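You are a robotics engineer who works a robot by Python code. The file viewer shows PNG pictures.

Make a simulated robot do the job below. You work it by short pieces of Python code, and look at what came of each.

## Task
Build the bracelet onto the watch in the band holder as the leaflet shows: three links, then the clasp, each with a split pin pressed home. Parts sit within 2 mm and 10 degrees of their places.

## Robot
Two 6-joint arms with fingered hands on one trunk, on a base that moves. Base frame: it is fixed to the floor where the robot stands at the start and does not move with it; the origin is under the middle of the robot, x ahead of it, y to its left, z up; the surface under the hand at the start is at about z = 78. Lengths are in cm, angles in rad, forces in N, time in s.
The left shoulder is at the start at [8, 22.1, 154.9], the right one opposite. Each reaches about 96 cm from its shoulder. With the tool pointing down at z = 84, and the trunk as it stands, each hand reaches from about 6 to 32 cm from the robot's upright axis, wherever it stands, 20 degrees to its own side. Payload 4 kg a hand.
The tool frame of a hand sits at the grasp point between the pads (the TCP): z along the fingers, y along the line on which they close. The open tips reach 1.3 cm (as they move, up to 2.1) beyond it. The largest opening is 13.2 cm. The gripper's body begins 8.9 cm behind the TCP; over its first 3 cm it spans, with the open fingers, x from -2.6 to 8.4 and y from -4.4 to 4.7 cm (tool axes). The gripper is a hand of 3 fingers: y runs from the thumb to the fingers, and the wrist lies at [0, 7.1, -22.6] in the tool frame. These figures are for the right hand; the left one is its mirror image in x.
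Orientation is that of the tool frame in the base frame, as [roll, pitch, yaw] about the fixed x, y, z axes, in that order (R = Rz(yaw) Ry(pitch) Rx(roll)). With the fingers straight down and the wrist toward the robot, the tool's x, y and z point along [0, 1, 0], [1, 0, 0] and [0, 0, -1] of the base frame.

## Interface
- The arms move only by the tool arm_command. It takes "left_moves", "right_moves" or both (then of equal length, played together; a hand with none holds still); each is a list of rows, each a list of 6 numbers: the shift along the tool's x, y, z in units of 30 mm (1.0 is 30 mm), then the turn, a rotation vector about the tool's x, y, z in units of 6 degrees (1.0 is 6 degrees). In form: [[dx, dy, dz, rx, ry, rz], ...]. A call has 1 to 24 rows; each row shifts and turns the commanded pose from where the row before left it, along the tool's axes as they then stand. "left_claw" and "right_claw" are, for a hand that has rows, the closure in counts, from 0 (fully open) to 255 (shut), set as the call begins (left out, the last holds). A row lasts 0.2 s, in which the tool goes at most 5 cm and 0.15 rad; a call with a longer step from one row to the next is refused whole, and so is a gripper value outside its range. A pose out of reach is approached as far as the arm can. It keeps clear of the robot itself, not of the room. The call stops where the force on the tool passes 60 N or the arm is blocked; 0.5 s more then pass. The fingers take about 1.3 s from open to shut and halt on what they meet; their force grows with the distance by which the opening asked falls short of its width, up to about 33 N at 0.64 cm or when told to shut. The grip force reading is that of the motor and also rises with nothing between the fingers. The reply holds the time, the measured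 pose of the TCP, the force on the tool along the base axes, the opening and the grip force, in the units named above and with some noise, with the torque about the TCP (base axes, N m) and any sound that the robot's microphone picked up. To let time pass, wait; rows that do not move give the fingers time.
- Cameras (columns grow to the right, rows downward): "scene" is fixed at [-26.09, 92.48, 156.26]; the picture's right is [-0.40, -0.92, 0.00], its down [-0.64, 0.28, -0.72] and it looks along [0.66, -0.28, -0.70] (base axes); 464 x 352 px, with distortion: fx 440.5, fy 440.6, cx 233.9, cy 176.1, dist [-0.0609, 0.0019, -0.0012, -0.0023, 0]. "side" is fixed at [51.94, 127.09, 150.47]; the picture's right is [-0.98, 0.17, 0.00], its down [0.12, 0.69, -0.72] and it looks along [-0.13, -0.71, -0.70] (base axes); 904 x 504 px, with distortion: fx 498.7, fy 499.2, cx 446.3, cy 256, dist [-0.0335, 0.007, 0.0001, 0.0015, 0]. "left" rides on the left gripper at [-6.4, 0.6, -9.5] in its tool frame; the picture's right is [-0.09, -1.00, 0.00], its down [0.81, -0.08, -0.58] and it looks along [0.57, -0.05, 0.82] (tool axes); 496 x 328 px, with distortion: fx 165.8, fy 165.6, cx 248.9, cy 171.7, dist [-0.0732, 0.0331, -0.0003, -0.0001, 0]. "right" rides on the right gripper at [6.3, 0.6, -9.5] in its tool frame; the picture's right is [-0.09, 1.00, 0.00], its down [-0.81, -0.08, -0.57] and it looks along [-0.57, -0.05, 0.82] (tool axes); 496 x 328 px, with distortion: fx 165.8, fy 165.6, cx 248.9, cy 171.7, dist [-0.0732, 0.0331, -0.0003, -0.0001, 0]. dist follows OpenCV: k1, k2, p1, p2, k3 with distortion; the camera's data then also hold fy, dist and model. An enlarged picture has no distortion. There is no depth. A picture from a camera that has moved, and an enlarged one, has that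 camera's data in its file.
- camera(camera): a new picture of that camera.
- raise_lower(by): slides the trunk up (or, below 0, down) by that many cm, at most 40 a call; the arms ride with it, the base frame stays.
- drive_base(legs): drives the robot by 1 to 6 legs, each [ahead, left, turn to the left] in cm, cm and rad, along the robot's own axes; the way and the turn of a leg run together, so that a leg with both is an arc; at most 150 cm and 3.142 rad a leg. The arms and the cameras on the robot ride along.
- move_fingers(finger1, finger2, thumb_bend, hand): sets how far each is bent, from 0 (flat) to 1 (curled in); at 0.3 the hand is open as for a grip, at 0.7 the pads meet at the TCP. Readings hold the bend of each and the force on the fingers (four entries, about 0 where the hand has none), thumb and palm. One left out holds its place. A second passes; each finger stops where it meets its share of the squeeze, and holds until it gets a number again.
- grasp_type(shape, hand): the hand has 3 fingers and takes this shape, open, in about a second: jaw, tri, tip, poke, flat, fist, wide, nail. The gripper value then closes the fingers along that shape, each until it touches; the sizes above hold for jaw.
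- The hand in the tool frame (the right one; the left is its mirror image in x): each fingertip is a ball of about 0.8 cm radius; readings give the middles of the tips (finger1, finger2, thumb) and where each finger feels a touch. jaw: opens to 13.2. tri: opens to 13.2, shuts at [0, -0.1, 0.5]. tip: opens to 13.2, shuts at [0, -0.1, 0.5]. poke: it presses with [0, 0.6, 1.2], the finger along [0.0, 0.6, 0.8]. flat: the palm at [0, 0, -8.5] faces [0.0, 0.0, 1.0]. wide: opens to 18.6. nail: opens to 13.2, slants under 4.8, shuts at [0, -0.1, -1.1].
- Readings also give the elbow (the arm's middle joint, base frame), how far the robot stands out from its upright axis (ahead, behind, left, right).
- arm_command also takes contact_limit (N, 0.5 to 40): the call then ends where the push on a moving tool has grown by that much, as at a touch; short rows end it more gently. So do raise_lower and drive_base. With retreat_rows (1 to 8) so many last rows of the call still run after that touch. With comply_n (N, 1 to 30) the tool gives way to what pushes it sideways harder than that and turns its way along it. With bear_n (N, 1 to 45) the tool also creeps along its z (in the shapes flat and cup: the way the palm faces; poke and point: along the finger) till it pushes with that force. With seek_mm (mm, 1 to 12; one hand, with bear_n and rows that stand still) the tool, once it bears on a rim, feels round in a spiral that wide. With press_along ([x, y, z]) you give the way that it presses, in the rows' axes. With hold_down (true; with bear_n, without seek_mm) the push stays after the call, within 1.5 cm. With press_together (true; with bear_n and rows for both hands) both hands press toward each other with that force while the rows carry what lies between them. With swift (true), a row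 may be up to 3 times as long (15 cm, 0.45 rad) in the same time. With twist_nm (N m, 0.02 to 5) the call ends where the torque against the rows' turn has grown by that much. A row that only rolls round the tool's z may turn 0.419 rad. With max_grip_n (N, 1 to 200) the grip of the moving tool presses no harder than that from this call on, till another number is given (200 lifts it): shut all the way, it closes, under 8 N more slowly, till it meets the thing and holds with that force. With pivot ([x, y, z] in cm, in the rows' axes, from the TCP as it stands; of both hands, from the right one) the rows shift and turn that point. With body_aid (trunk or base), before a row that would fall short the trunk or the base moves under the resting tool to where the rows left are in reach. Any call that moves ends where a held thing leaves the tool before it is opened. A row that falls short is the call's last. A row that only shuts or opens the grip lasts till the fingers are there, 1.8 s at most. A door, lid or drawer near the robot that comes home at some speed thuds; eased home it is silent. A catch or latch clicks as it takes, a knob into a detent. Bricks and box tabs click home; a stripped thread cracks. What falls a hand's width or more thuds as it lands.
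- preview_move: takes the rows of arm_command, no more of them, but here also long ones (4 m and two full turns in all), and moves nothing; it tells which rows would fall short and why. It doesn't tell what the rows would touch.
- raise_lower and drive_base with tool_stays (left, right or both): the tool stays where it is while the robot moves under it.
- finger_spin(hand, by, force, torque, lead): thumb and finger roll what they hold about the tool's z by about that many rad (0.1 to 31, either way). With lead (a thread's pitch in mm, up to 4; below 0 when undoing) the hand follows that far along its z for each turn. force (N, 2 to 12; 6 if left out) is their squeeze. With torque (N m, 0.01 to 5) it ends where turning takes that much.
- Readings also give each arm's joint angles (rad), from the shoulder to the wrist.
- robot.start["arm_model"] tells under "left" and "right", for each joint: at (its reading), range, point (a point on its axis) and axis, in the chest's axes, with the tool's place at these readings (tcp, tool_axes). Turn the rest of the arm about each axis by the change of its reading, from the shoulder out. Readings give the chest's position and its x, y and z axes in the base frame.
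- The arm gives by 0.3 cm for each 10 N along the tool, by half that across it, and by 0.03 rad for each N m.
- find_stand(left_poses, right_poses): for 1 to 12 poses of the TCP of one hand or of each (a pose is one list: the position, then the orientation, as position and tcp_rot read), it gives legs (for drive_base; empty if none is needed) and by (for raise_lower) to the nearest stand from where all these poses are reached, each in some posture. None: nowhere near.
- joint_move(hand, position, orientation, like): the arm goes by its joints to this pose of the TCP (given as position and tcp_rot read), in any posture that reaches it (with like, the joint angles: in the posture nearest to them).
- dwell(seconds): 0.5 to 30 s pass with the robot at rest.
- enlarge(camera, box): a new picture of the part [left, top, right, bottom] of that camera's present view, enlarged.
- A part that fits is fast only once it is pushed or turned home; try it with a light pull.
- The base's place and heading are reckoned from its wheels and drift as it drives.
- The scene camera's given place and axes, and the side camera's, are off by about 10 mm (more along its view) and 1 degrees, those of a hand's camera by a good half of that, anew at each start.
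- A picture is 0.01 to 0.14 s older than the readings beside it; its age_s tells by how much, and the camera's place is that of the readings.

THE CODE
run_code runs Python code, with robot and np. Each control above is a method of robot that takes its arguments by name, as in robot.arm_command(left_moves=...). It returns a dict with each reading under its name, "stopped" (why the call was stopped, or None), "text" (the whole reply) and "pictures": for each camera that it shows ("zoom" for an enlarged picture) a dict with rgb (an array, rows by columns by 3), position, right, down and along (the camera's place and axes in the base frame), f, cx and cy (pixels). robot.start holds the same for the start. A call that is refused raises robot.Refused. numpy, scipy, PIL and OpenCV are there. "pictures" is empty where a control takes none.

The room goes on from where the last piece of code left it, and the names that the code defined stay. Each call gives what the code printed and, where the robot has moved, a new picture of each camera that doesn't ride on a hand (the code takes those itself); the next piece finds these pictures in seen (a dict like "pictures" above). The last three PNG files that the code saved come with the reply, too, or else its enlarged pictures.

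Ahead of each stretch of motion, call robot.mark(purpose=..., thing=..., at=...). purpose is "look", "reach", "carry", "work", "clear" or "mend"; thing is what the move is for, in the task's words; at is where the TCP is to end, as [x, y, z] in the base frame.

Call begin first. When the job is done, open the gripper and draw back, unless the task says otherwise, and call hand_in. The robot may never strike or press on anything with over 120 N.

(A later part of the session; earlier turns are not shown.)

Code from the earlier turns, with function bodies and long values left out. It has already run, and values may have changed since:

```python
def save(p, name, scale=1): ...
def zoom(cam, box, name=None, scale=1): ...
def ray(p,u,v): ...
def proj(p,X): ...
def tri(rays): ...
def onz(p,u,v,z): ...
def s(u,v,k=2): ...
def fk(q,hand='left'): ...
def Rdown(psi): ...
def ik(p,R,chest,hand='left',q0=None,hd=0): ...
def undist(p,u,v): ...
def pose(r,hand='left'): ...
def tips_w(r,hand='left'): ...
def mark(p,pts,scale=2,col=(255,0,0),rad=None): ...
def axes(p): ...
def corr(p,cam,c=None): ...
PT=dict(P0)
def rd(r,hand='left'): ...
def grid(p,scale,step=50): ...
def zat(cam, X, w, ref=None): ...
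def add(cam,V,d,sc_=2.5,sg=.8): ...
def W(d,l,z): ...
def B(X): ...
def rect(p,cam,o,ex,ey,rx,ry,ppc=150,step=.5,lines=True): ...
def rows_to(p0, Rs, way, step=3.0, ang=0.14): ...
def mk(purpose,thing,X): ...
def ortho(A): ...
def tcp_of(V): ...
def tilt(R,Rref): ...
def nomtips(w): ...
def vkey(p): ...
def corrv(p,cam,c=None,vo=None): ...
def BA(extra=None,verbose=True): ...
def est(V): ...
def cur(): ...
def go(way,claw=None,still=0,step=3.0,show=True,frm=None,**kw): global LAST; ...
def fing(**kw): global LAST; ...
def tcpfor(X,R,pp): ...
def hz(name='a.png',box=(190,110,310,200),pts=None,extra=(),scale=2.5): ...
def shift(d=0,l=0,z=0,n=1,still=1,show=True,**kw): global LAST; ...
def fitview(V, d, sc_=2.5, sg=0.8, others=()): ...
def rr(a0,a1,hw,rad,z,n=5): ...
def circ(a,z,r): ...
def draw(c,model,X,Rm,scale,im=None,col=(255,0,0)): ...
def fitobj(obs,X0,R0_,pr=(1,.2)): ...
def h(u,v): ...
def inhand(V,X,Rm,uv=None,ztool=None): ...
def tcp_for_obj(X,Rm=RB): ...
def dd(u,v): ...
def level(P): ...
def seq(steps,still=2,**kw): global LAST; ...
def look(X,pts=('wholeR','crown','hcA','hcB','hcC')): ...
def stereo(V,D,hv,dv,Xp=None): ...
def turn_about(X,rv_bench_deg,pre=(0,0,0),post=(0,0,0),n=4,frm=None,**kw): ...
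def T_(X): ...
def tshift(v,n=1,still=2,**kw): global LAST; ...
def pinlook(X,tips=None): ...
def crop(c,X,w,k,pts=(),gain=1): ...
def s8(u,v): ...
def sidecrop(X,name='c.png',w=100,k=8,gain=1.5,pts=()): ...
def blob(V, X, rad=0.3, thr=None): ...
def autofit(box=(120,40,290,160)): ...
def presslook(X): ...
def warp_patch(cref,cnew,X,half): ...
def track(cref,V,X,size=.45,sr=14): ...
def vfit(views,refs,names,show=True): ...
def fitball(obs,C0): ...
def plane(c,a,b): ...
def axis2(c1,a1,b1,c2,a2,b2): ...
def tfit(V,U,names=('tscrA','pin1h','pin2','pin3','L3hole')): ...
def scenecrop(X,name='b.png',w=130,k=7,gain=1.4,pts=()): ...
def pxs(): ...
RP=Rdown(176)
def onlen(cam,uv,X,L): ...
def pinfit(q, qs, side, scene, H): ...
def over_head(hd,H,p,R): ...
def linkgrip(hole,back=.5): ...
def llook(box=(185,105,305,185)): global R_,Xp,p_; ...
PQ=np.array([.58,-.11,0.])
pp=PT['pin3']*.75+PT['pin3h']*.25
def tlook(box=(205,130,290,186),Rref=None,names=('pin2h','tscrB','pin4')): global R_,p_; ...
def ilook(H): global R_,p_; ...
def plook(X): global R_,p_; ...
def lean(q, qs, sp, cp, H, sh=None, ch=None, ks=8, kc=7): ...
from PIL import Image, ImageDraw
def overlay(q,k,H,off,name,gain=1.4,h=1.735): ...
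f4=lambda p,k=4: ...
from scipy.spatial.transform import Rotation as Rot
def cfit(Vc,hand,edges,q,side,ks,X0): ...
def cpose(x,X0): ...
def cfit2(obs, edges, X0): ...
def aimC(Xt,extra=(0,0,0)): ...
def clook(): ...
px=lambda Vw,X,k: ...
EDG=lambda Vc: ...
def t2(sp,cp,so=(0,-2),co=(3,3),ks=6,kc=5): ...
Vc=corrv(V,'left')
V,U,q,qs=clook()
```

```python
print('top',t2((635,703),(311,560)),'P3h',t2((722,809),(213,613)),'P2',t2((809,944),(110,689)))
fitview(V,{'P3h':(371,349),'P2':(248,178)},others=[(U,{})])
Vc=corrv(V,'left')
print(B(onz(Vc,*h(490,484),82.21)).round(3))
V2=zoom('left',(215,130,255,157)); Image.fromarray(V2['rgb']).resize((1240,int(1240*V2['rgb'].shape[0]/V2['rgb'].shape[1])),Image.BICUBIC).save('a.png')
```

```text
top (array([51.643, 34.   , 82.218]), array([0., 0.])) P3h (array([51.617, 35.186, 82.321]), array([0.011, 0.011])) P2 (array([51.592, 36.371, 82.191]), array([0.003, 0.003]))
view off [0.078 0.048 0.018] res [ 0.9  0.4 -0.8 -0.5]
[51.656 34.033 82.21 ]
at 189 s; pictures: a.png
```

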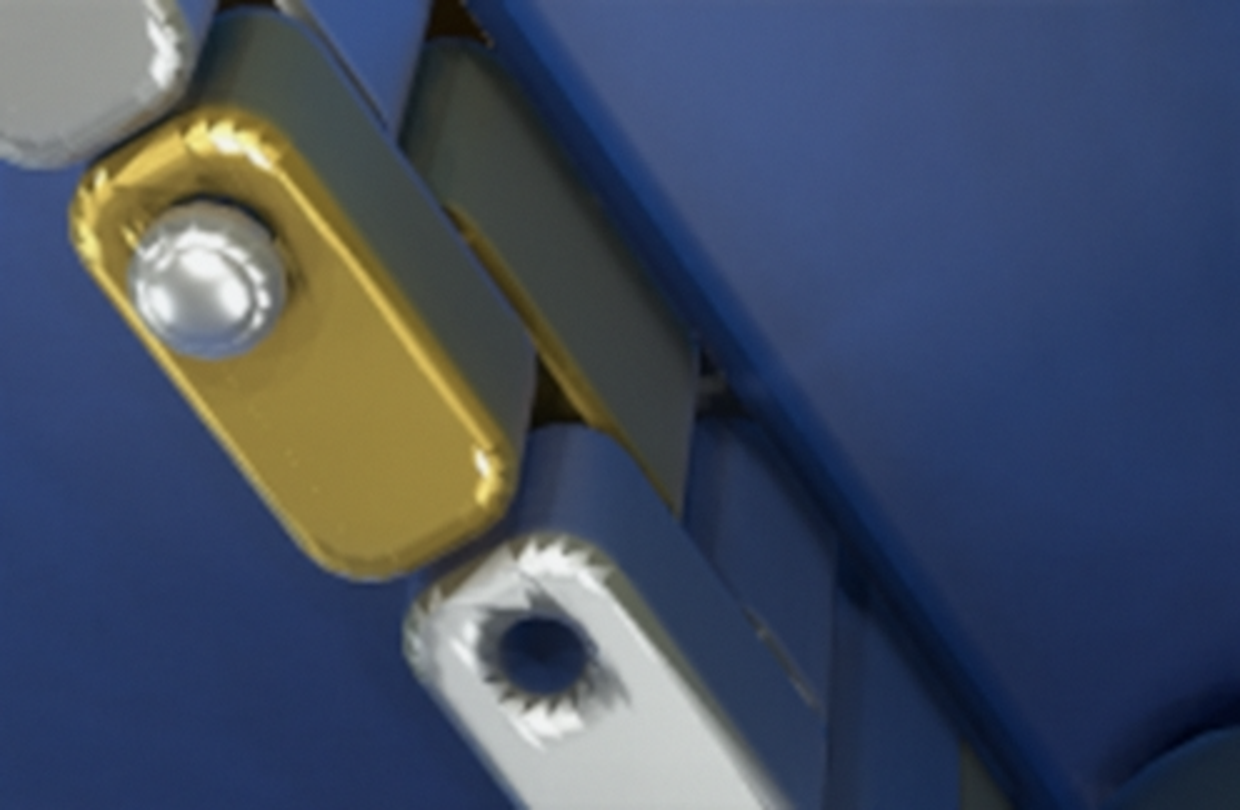

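```python
mk('clear','clasp',cur()[0]+np.array([0,0,2.5]))
r=fing(finger2=0.692,thumb_bend=0.655)
V,U,q,qs=clook()
```

```text
t 189.8 stop None bench [51.54 32.53 82.01] rot [-3.139, -0.02, -1.93] F [0.1, 0.7, -0.3] w 5.9 g 0.0
  tips [[-1.26, 5.59, 0.53], [1.17, 1.01, 0.49], [-0.03, -1.79, 0.37]] ff [0.1, 0.0, 0.0, 0.0, 0.0, 0.1] q [0.782, -0.028, 0.0, 1.581, 0.665, -1.297, 1.904]
  bend [0.41, 0.69, 0.64] []
vfit ['hcA', 'hcB', 'P1', 'P2', 'P2'] off [ 0.137 -0.01   0.026] rms 0.31
pred link [51.49 32.64 82.39] [-1.96  1.08  2.04]
at 190 s; pictures: scene, side, a.png, c.png, b.png
```

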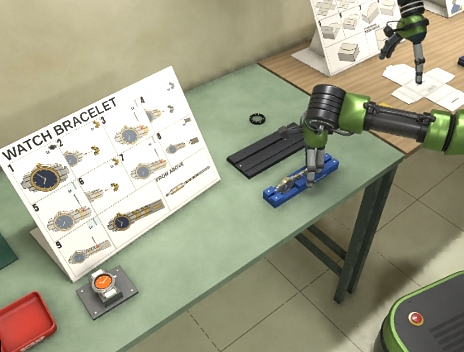

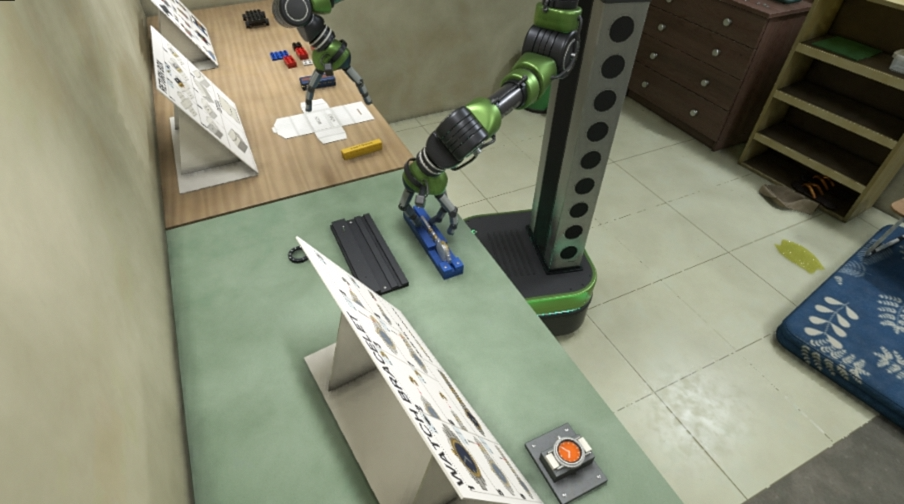

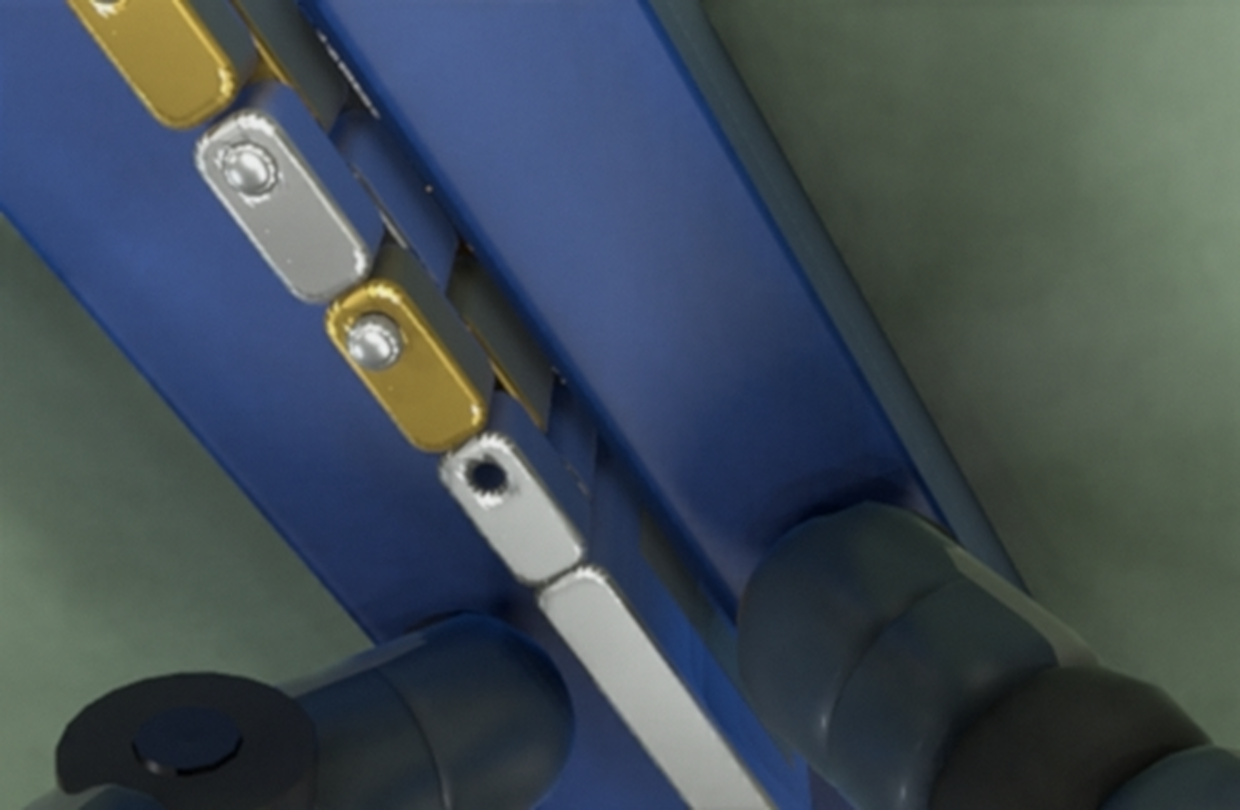

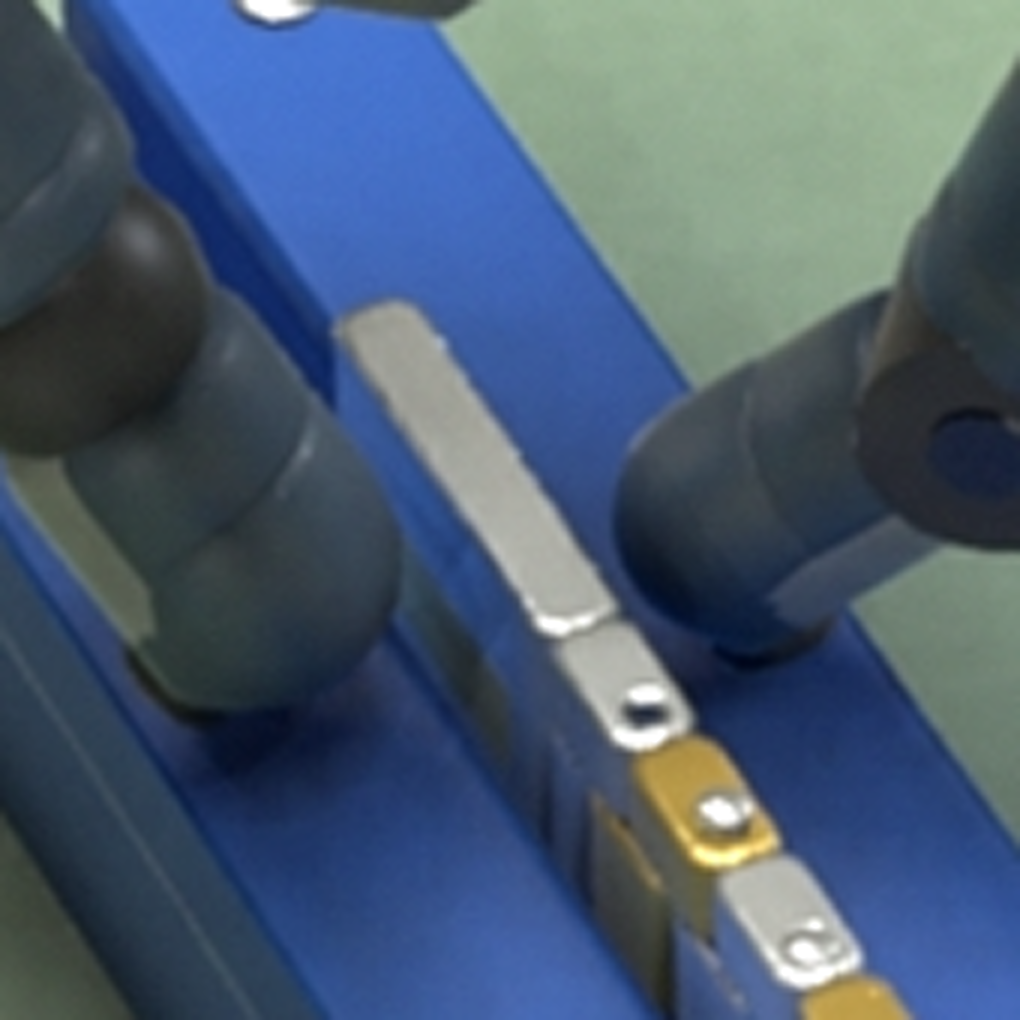

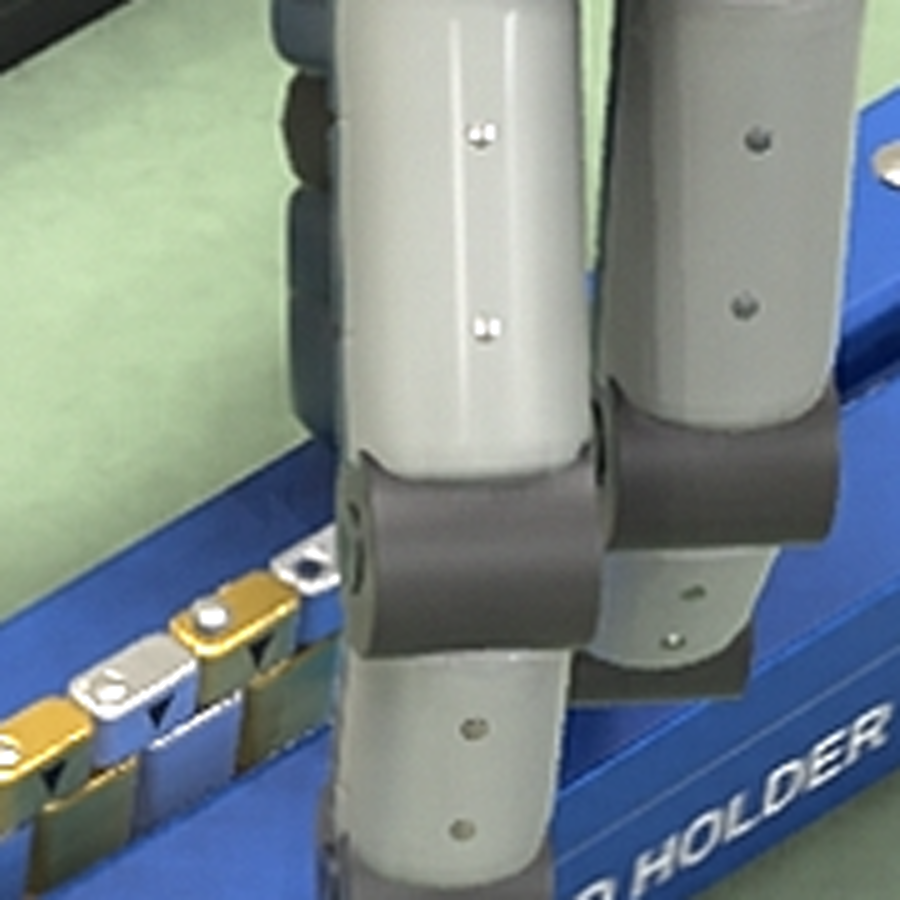

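```python
print('top',t2((645,709),(312,567)),'P3h',t2((724,811),(210,614)),'P2',t2((810,944),(110,689)))
fitview(V,{'P2':(250,169)},others=[(U,{})])
Vc=corrv(V,'left')
print(B(onz(Vc,*h(487,476),82.21)).round(3),B(onz(Vc,*h(374,342),82.33)).round(3))
V2=zoom('left',(210,120,258,152)); Image.fromarray(V2['rgb']).resize((1240,int(1240*V2['rgb'].shape[0]/V2['rgb'].shape[1])),Image.BICUBIC).save('a.png')
print(pp if 'pp' in globals() else None, PQ, B(PT['pin4']))
```

```text
top (array([51.596, 34.034, 82.187]), array([0.005, 0.005])) P3h (array([51.618, 35.22 , 82.33 ]), array([0.009, 0.009])) P2 (array([51.588, 36.376, 82.195]), array([0.004, 0.004]))
view off [ 0.1   -0.026 -0.035] res [ 0.2 -0.1]
[51.62  34.061 82.21 ] [51.604 35.208 82.33 ]
[57.41063382 47.27629734 80.91458059] [ 0.58 -0.11  0.  ] [67.94652837 25.18269252 81.28721685]
at 190 s; pictures: a.png
```

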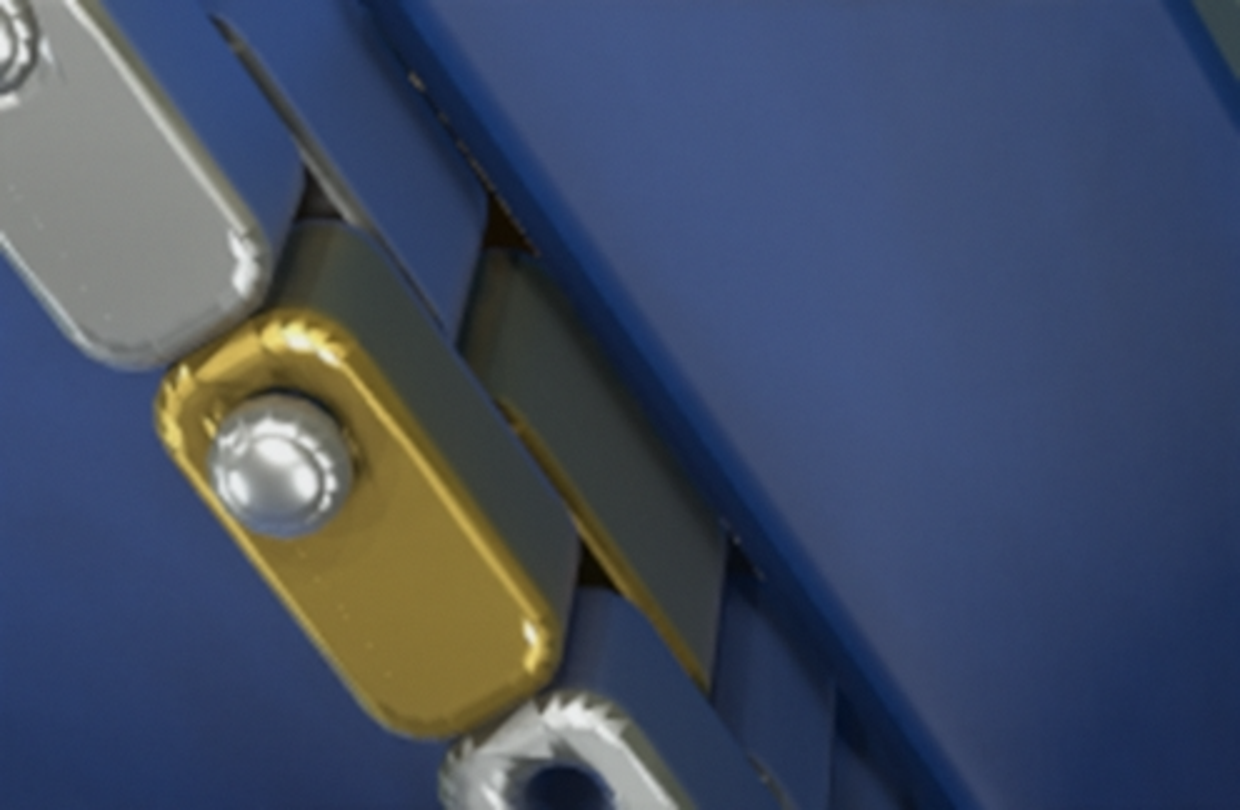

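```python
H4=W(51.603,34.035,82.2)
PT['pin4h']=W(68.07,25.15,79.8)
pp=0.75*PT['pin4']+0.25*PT['pin4h']
g4=pp-RP@PQ; g4[2]=81.29
print(B(g4))
p0,R0=cur()
mk('reach','split pin 4',g4)
hov=g4+np.array([0,0,1.9])
def slerpR(Ra,Rb,t): return Rot.from_rotvec(t*Rot.from_matrix(Rb@Ra.T).as_rotvec()).as_matrix()@Ra
r=go([(p0+np.array([0,0,0.8]),R0),(p0+np.array([0,0,1.8]),R0),(p0+W(0.8,-0.3,2.7)-W(0,0,0),R0),(W(58,29.8,85.2),slerpR(R0,RP,.45)),(W(66.3,26.4,84.4),RP),(hov,RP)],still=1)
r=fing(finger1=0.5,finger2=0.686,thumb_bend=0.672)
V,U=tlook()
q=sidecrop(PT['pin4']+np.array([0,0,0.3]),w=120,k=8,gain=1.5)
```

```text
[68.06782282 25.75789152 81.29      ]
t 192.4 stop None bench [68.06 25.83 83.07] rot [3.14, 0.004, -1.644] F [-0.8, 1.0, 0.0] w 5.87 g 0.1
  tips [[-1.18, 5.47, 0.61], [1.17, 1.01, 0.49], [-0.03, -1.79, 0.37]] ff [0.0, 0.1, 0.0, 0.0, 0.0, 0.1] q [0.456, 0.293, 0.0, 1.21, 0.417, -0.916, 2.456]
t 193.8 stop None bench [68.02 25.87 83.07] rot [-3.139, 0.004, -1.645] F [0.4, 0.2, -1.2] w 4.15 g 0.0
  tips [[-1.14, 4.2, 0.51], [1.2, 1.23, 0.48], [0.05, -1.47, 0.44]] ff [0.0, 0.1, 0.1, 0.0, 0.0, 0.1] q [0.456, 0.291, 0.0, 1.21, 0.419, -0.913, 2.452]
  bend [0.5, 0.68, 0.67] []
vfit ['pin4'] off [ 0.031 -0.048  0.022] rms 0.04
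tcp [68.16 25.78 83.14] [ 0.17 -0.2  20.31]
at 194 s; pictures: scene, side, a.png, c.png
```

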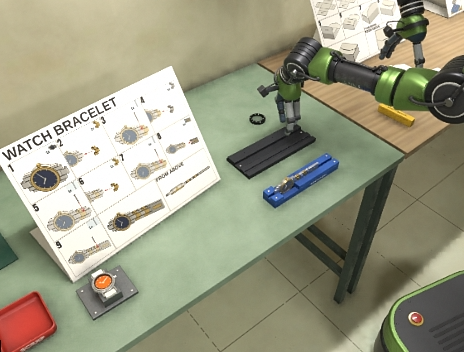

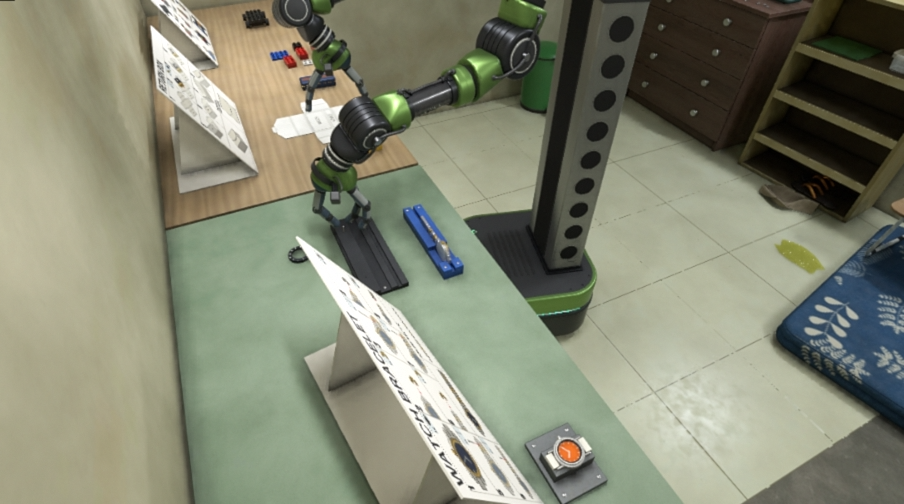

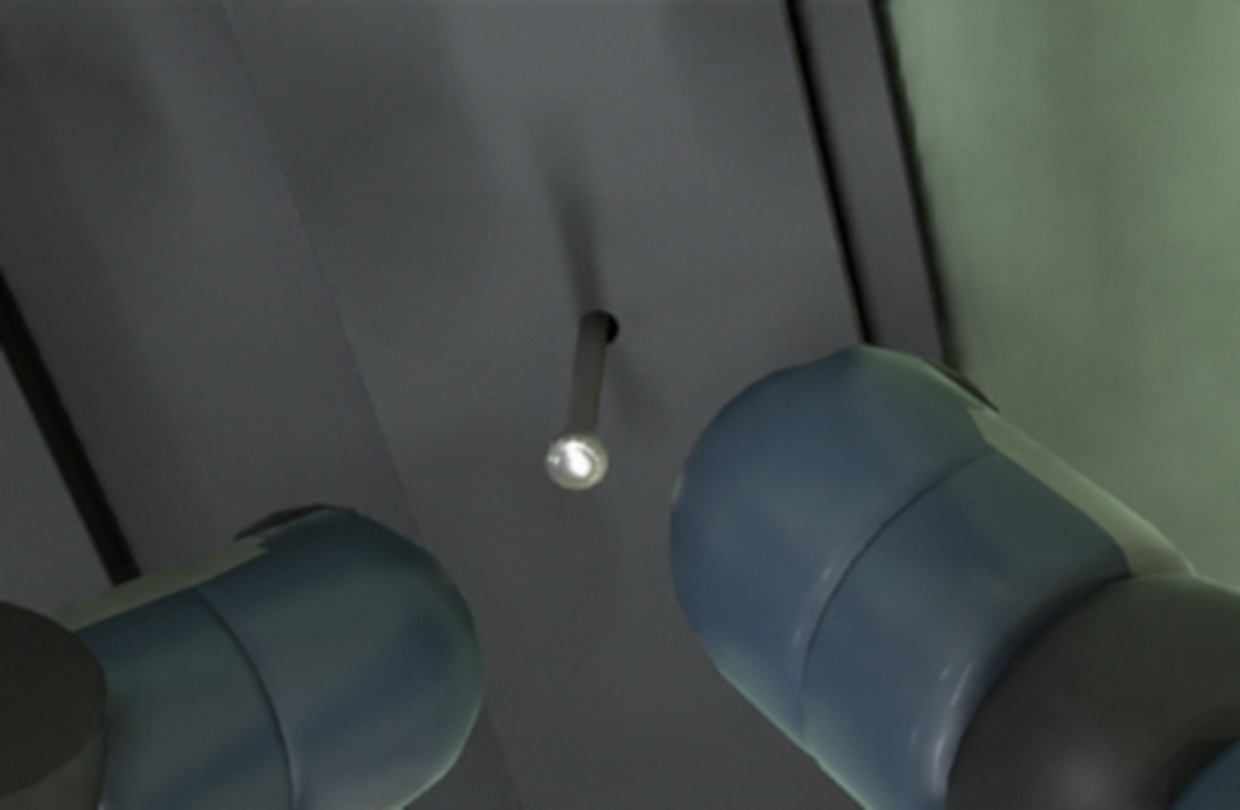

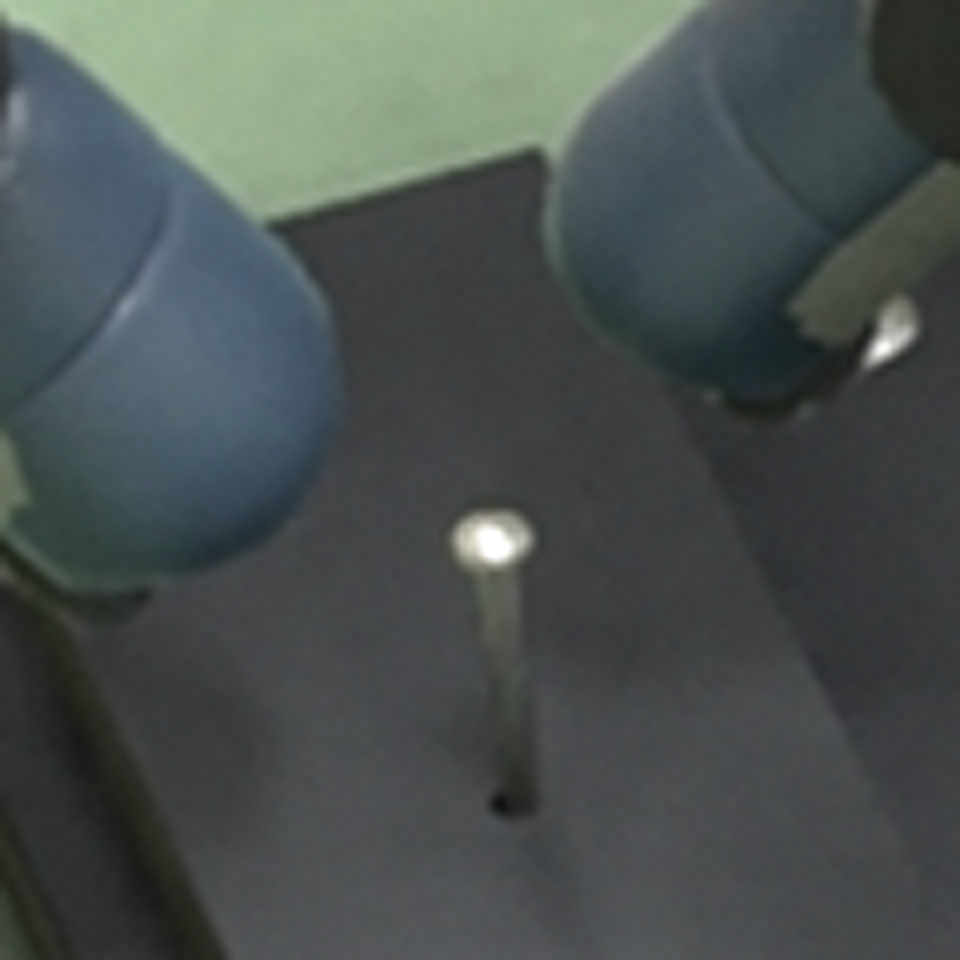

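```python
Image.fromarray(U['rgb']).resize((1240,int(U['rgb'].shape[0]*2.5)),Image.BICUBIC).save('a.png')
Uc=corrv(U,'left');Vc=corrv(V,'left')
for nm in ('pin4','pin4h','pin3h','pin2h','tscrB'): print(nm,px(Uc,PT[nm],2.5),px(Vc,PT[nm],2.5),px(q,PT[nm],8))
qs=scenecrop(H4+np.array([0,0,-0.3]),gain=1.1)
q2=sidecrop(H4+np.array([0,0,-0.3]),w=120,k=8,gain=1.1)
```

```text
pin4 [470. 501.] [566. 459.] [495. 541.]
pin4h [476. 475.] [595. 329.] [509. 795.]
pin3h [421. 291.] [ 330. -556.] [ 840. 1468.]
pin2h [330.  -7.] [ -109. -1998.] [1198. 2182.]
tscrB [430. 566.] [372. 771.] [857. 327.]
at 194 s; pictures: a.png, b.png, c.png
```

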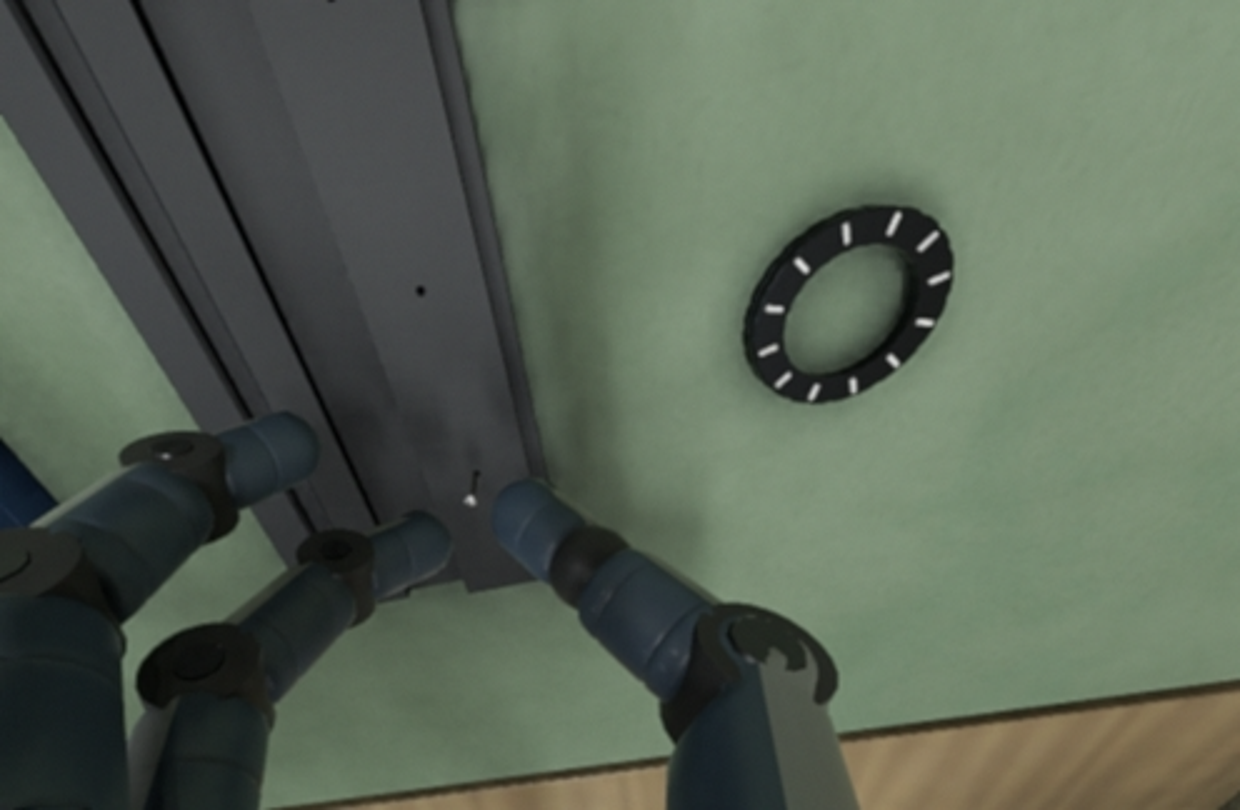

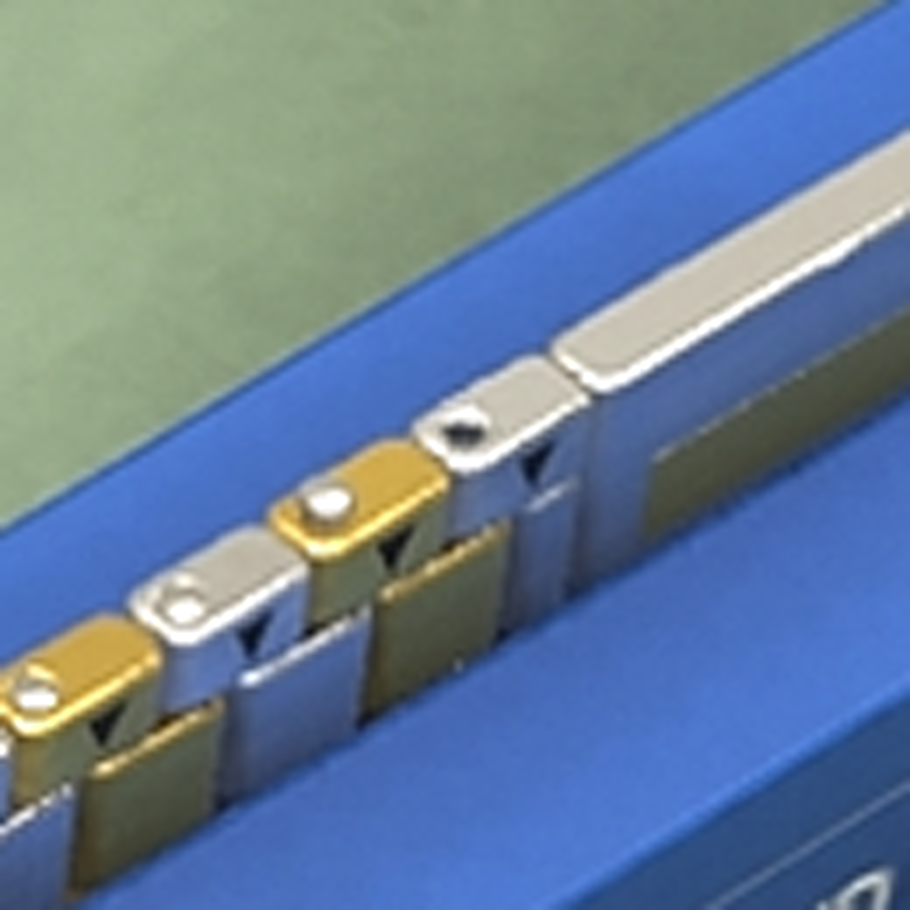

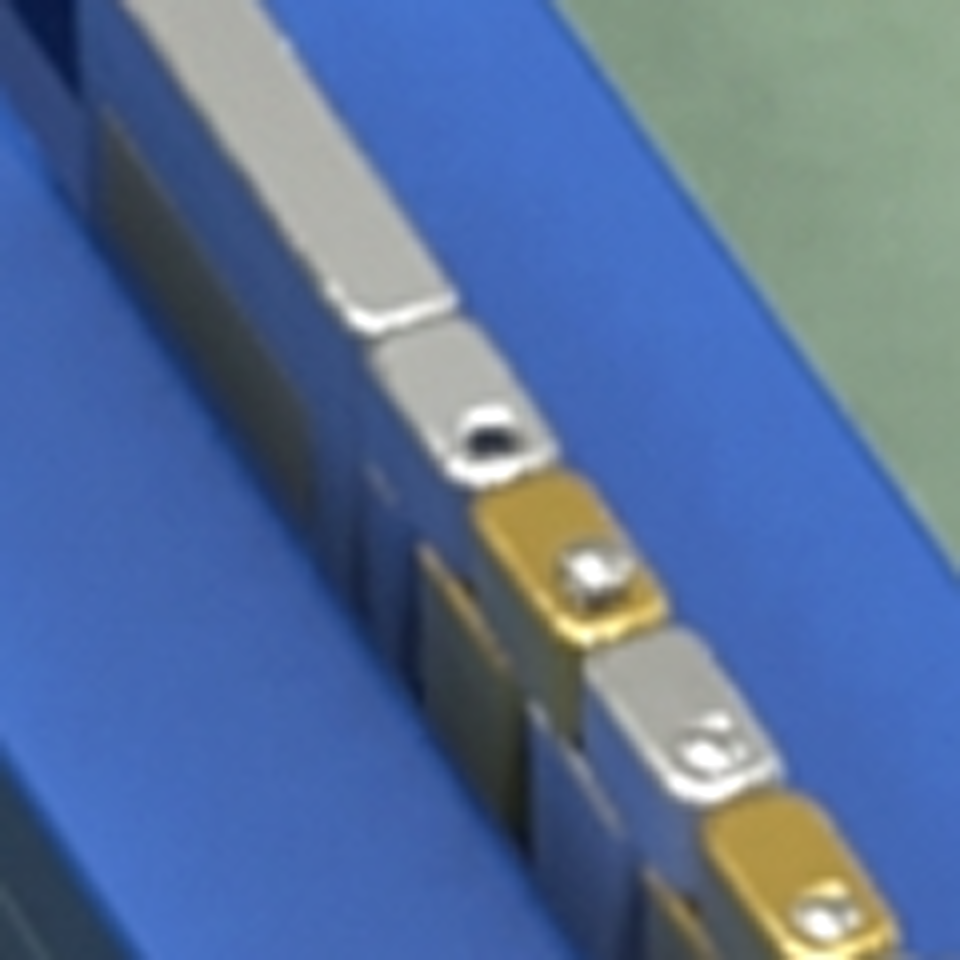

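```python
qpin=q; q=q2
for nm,a,b in (('P1',(828,913),(35,690)),('P2',(712,748),(182,603)),('P3',(597,572),(328,501)),('H4',(492,436),(464,431))):
    print(nm,t2(a,b,so=(0,-2),co=(4,4),ks=8,kc=7))
q=qpin
fitview(V,{'pin4':(577,461),'pin4h':(600,328)},others=[(U,{'pin3h':(420,291)})])
p_,R_=est(V); print(B(p_).round(3),B(g4).round(3))
Vc=corrv(V,'left')
for nm in ('pin4','pin4h'): print(nm,px(Vc,PT[nm],2.5))
r_=tri([ray(Vc,*h(577,461)),ray(q,*s8(493,539))]); print(B(r_[0]).round(3),r_[1])
r_=tri([ray(Vc,*h(600,328)),ray(q,*s8(511,802))]); print(B(r_[0]).round(3),r_[1])
```

```text
P1 (array([51.586, 37.616, 82.237]), array([0.01, 0.01]))
P2 (array([51.588, 36.414, 82.226]), array([0.003, 0.003]))
P3 (array([51.604, 35.22 , 82.322]), array([0.011, 0.011]))
H4 (array([51.601, 34.081, 82.223]), array([0.008, 0.008]))
view off [-0.017 -0.041 -0.005] res [-1.1 -0.5  0.9  0.6  1.   0. ]
[68.111 25.779 83.113] [68.068 25.758 81.29 ]
pin4 [574. 460.]
pin4h [602. 330.]
[67.956 25.175 81.294] [0.004299645547721915, 0.0042996455477074345]
[68.058 25.133 79.743] [0.007499581325295178, 0.007499581325288337]
at 194 s; pictures: none, as the robot has not moved
```

```python
d=B(g4)-B(p_)
r=seq([(d[0],d[1],-0.9,3),(0,0,d[2]+0.9,4)],still=2,contact_limit=3)
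V,U=tlook()
q=sidecrop(PT['pin4']+np.array([0,0,0.3]),w=120,k=8,gain=1.5)
```

```text
t 195.8 stop None bench [68.   25.51 81.35] rot [-3.139, 0.006, -1.645] F [-0.3, -0.3, -0.2] w 4.1 g 0.0
  tips [[-1.17, 4.14, 0.47], [1.2, 1.23, 0.48], [0.05, -1.47, 0.44]] ff [0.1, 0.1, 0.0, 0.0, 0.1, 0.0] q [0.456, 0.3, 0.0, 1.147, 0.438, -0.862, 2.423]
  meanF bench [0.05 0.16 0.11]
   None []
vfit ['tscrB', 'pin4'] off [ 0.111 -0.05   0.036] rms 0.14
tcp [68.02 25.7  81.34] [ 0.23 -0.22 20.38]
at 196 s; pictures: scene, side, a.png, c.png
```

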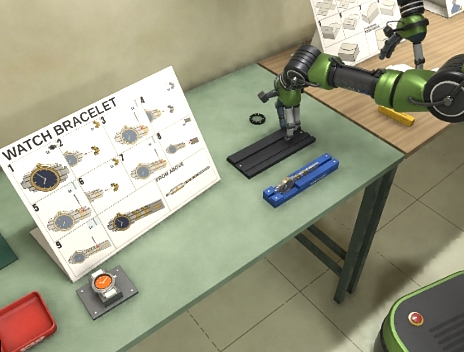

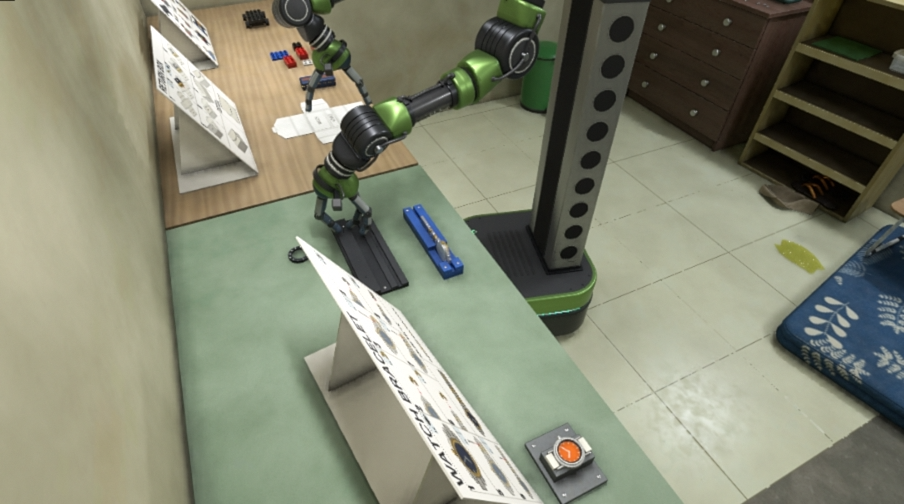

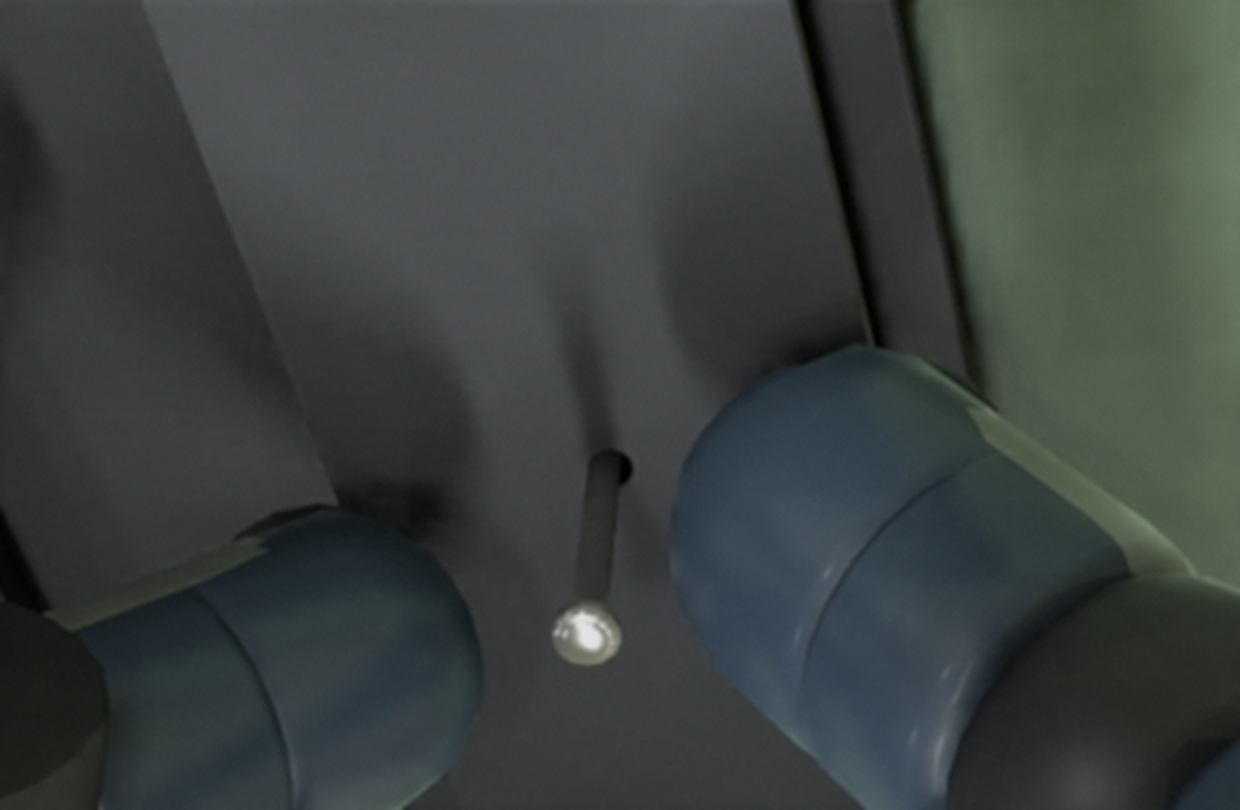

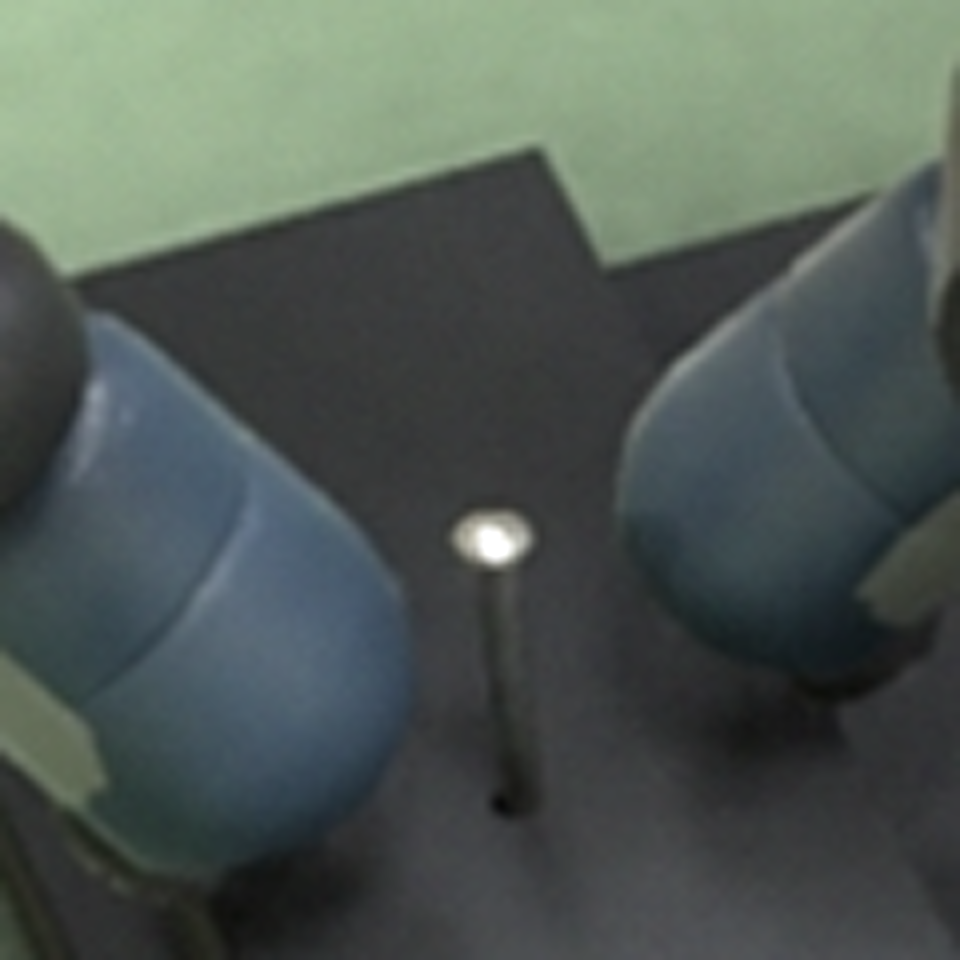

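```python
PT['pin4h']=W(68.07,25.15,79.8)
fitview(V,{'pin4':(587,633),'pin4h':(611,469)},others=[(U,{})])
p_,R_=est(V); print(B(p_).round(3),B(g4).round(3))
Vc=corrv(V,'left')
print('head tool',(R_.T@(PT['pin4']-p_)).round(3),'pp tool',(R_.T@(pp-p_)).round(3))
for dz in (0,-0.05):
    Xw=onz(Vc,*h(572,651),81.29-dz); print(dz,(B(PT['pin4'])-B(Xw)).round(3))
```

```text
view off [ 0.064 -0.06   0.018] res [-1.1 -0.3  1.4  0.5]
[67.985 25.685 81.328] [68.068 25.758 81.29 ]
head tool [ 0.486 -0.133  0.039] pp tool [ 0.485 -0.163  0.41 ]
0 [ 0.086  0.093 -0.003]
-0.05 [ 0.076  0.058 -0.053]
at 196 s; pictures: none, as the robot has not moved
```

```python
r=seq([(0.08,0.075,-0.04,3)],still=2)
V,U=tlook()
```

```text
t 196.9 stop None bench [68.18 25.79 81.24] rot [-3.139, 0.006, -1.645] F [-0.6, -0.7, -0.1] w 4.1 g 0.0
  tips [[-1.17, 4.14, 0.47], [1.2, 1.23, 0.48], [0.05, -1.47, 0.44]] ff [0.0, 0.0, 0.0, 0.0, 0.0, 0.0] q [0.456, 0.304, 0.0, 1.138, 0.44, -0.859, 2.421]
  meanF bench [-0.31  0.77 -0.08]
   None []
vfit ['tscrB', 'pin4'] off [ 0.073 -0.067  0.059] rms 0.14
tcp [68.13 25.77 81.3 ] [ 0.18 -0.17 20.32]
at 197 s; pictures: scene, side, a.png
```

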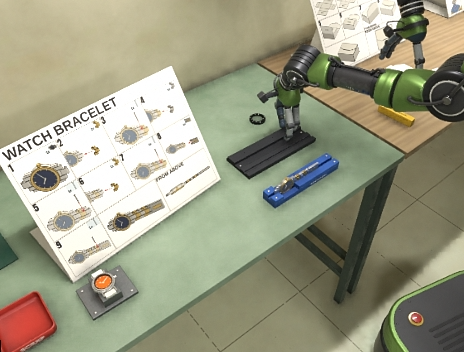

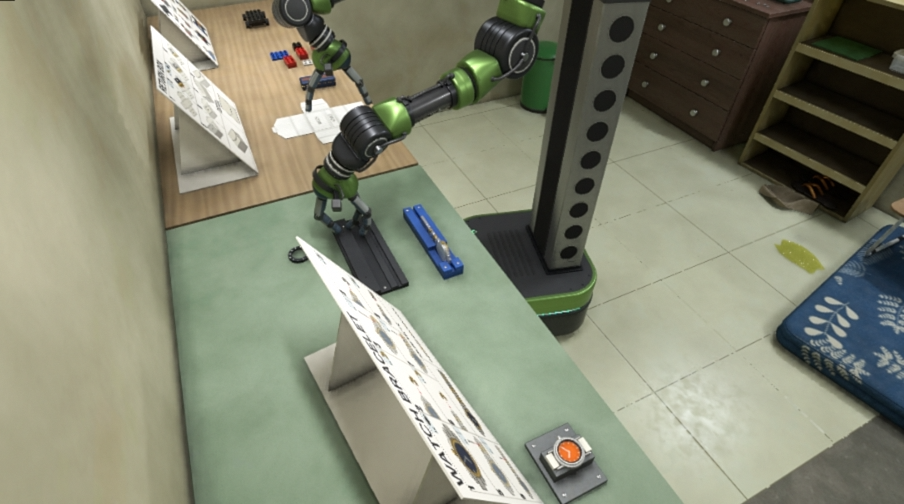

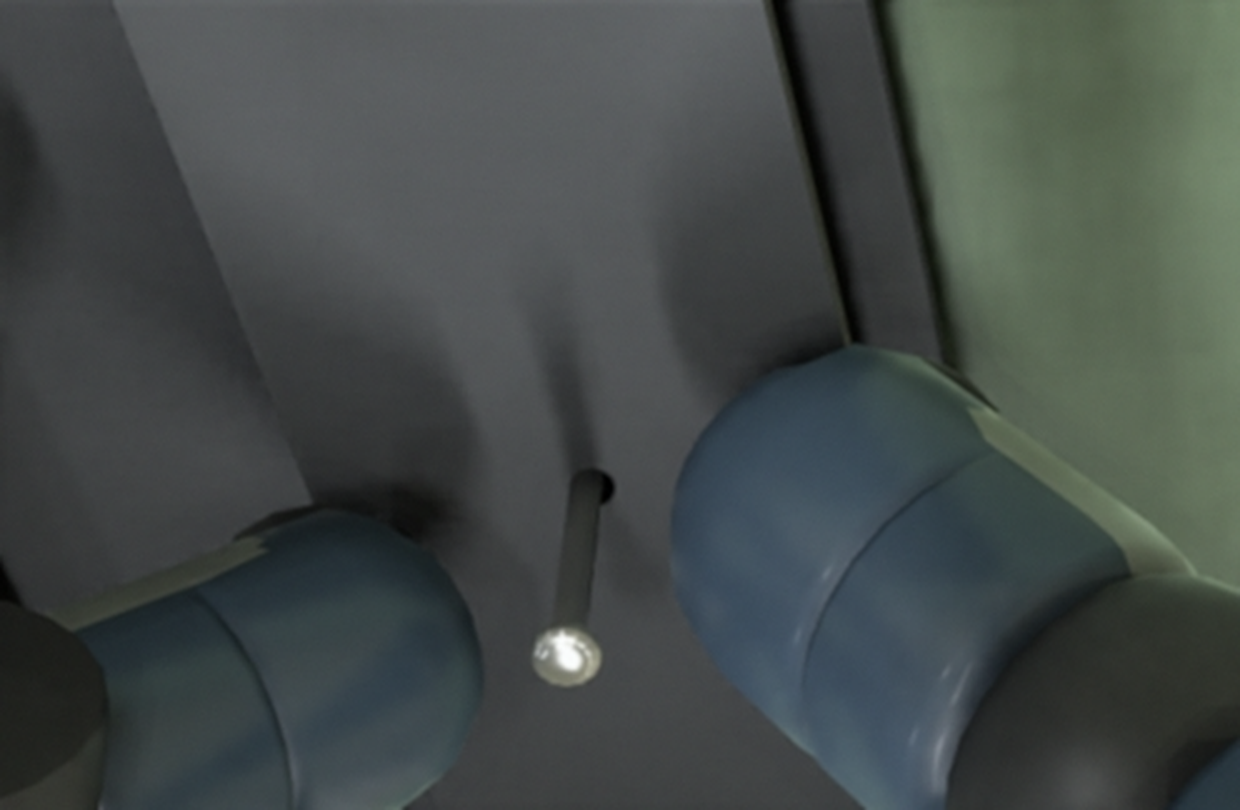

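```python
r=fing(finger2=0.709,thumb_bend=0.697)
V,U=tlook()
q=sidecrop(PT['pin4']+np.array([0,0,0.3]),w=120,k=8,gain=1.5)
```

```text
t 197.8 stop None bench [68.17 25.78 81.24] rot [-3.139, 0.006, -1.645] F [-0.1, 0.3, -0.1] w 3.83 g 0.1
  tips [[-1.17, 4.14, 0.47], [1.2, 0.8, 0.46], [-0.01, -1.05, 0.36]] ff [0.1, 0.1, 0.0, 0.0, 0.0, 0.0] q [0.456, 0.304, 0.0, 1.138, 0.44, -0.859, 2.421]
  bend [0.5, 0.7, 0.68] []
vfit ['tscrB', 'pin4'] off [ 0.076 -0.068  0.058] rms 0.12
tcp [68.12 25.77 81.3 ] [ 0.18 -0.17 20.34]
at 198 s; pictures: scene, side, a.png, c.png
```

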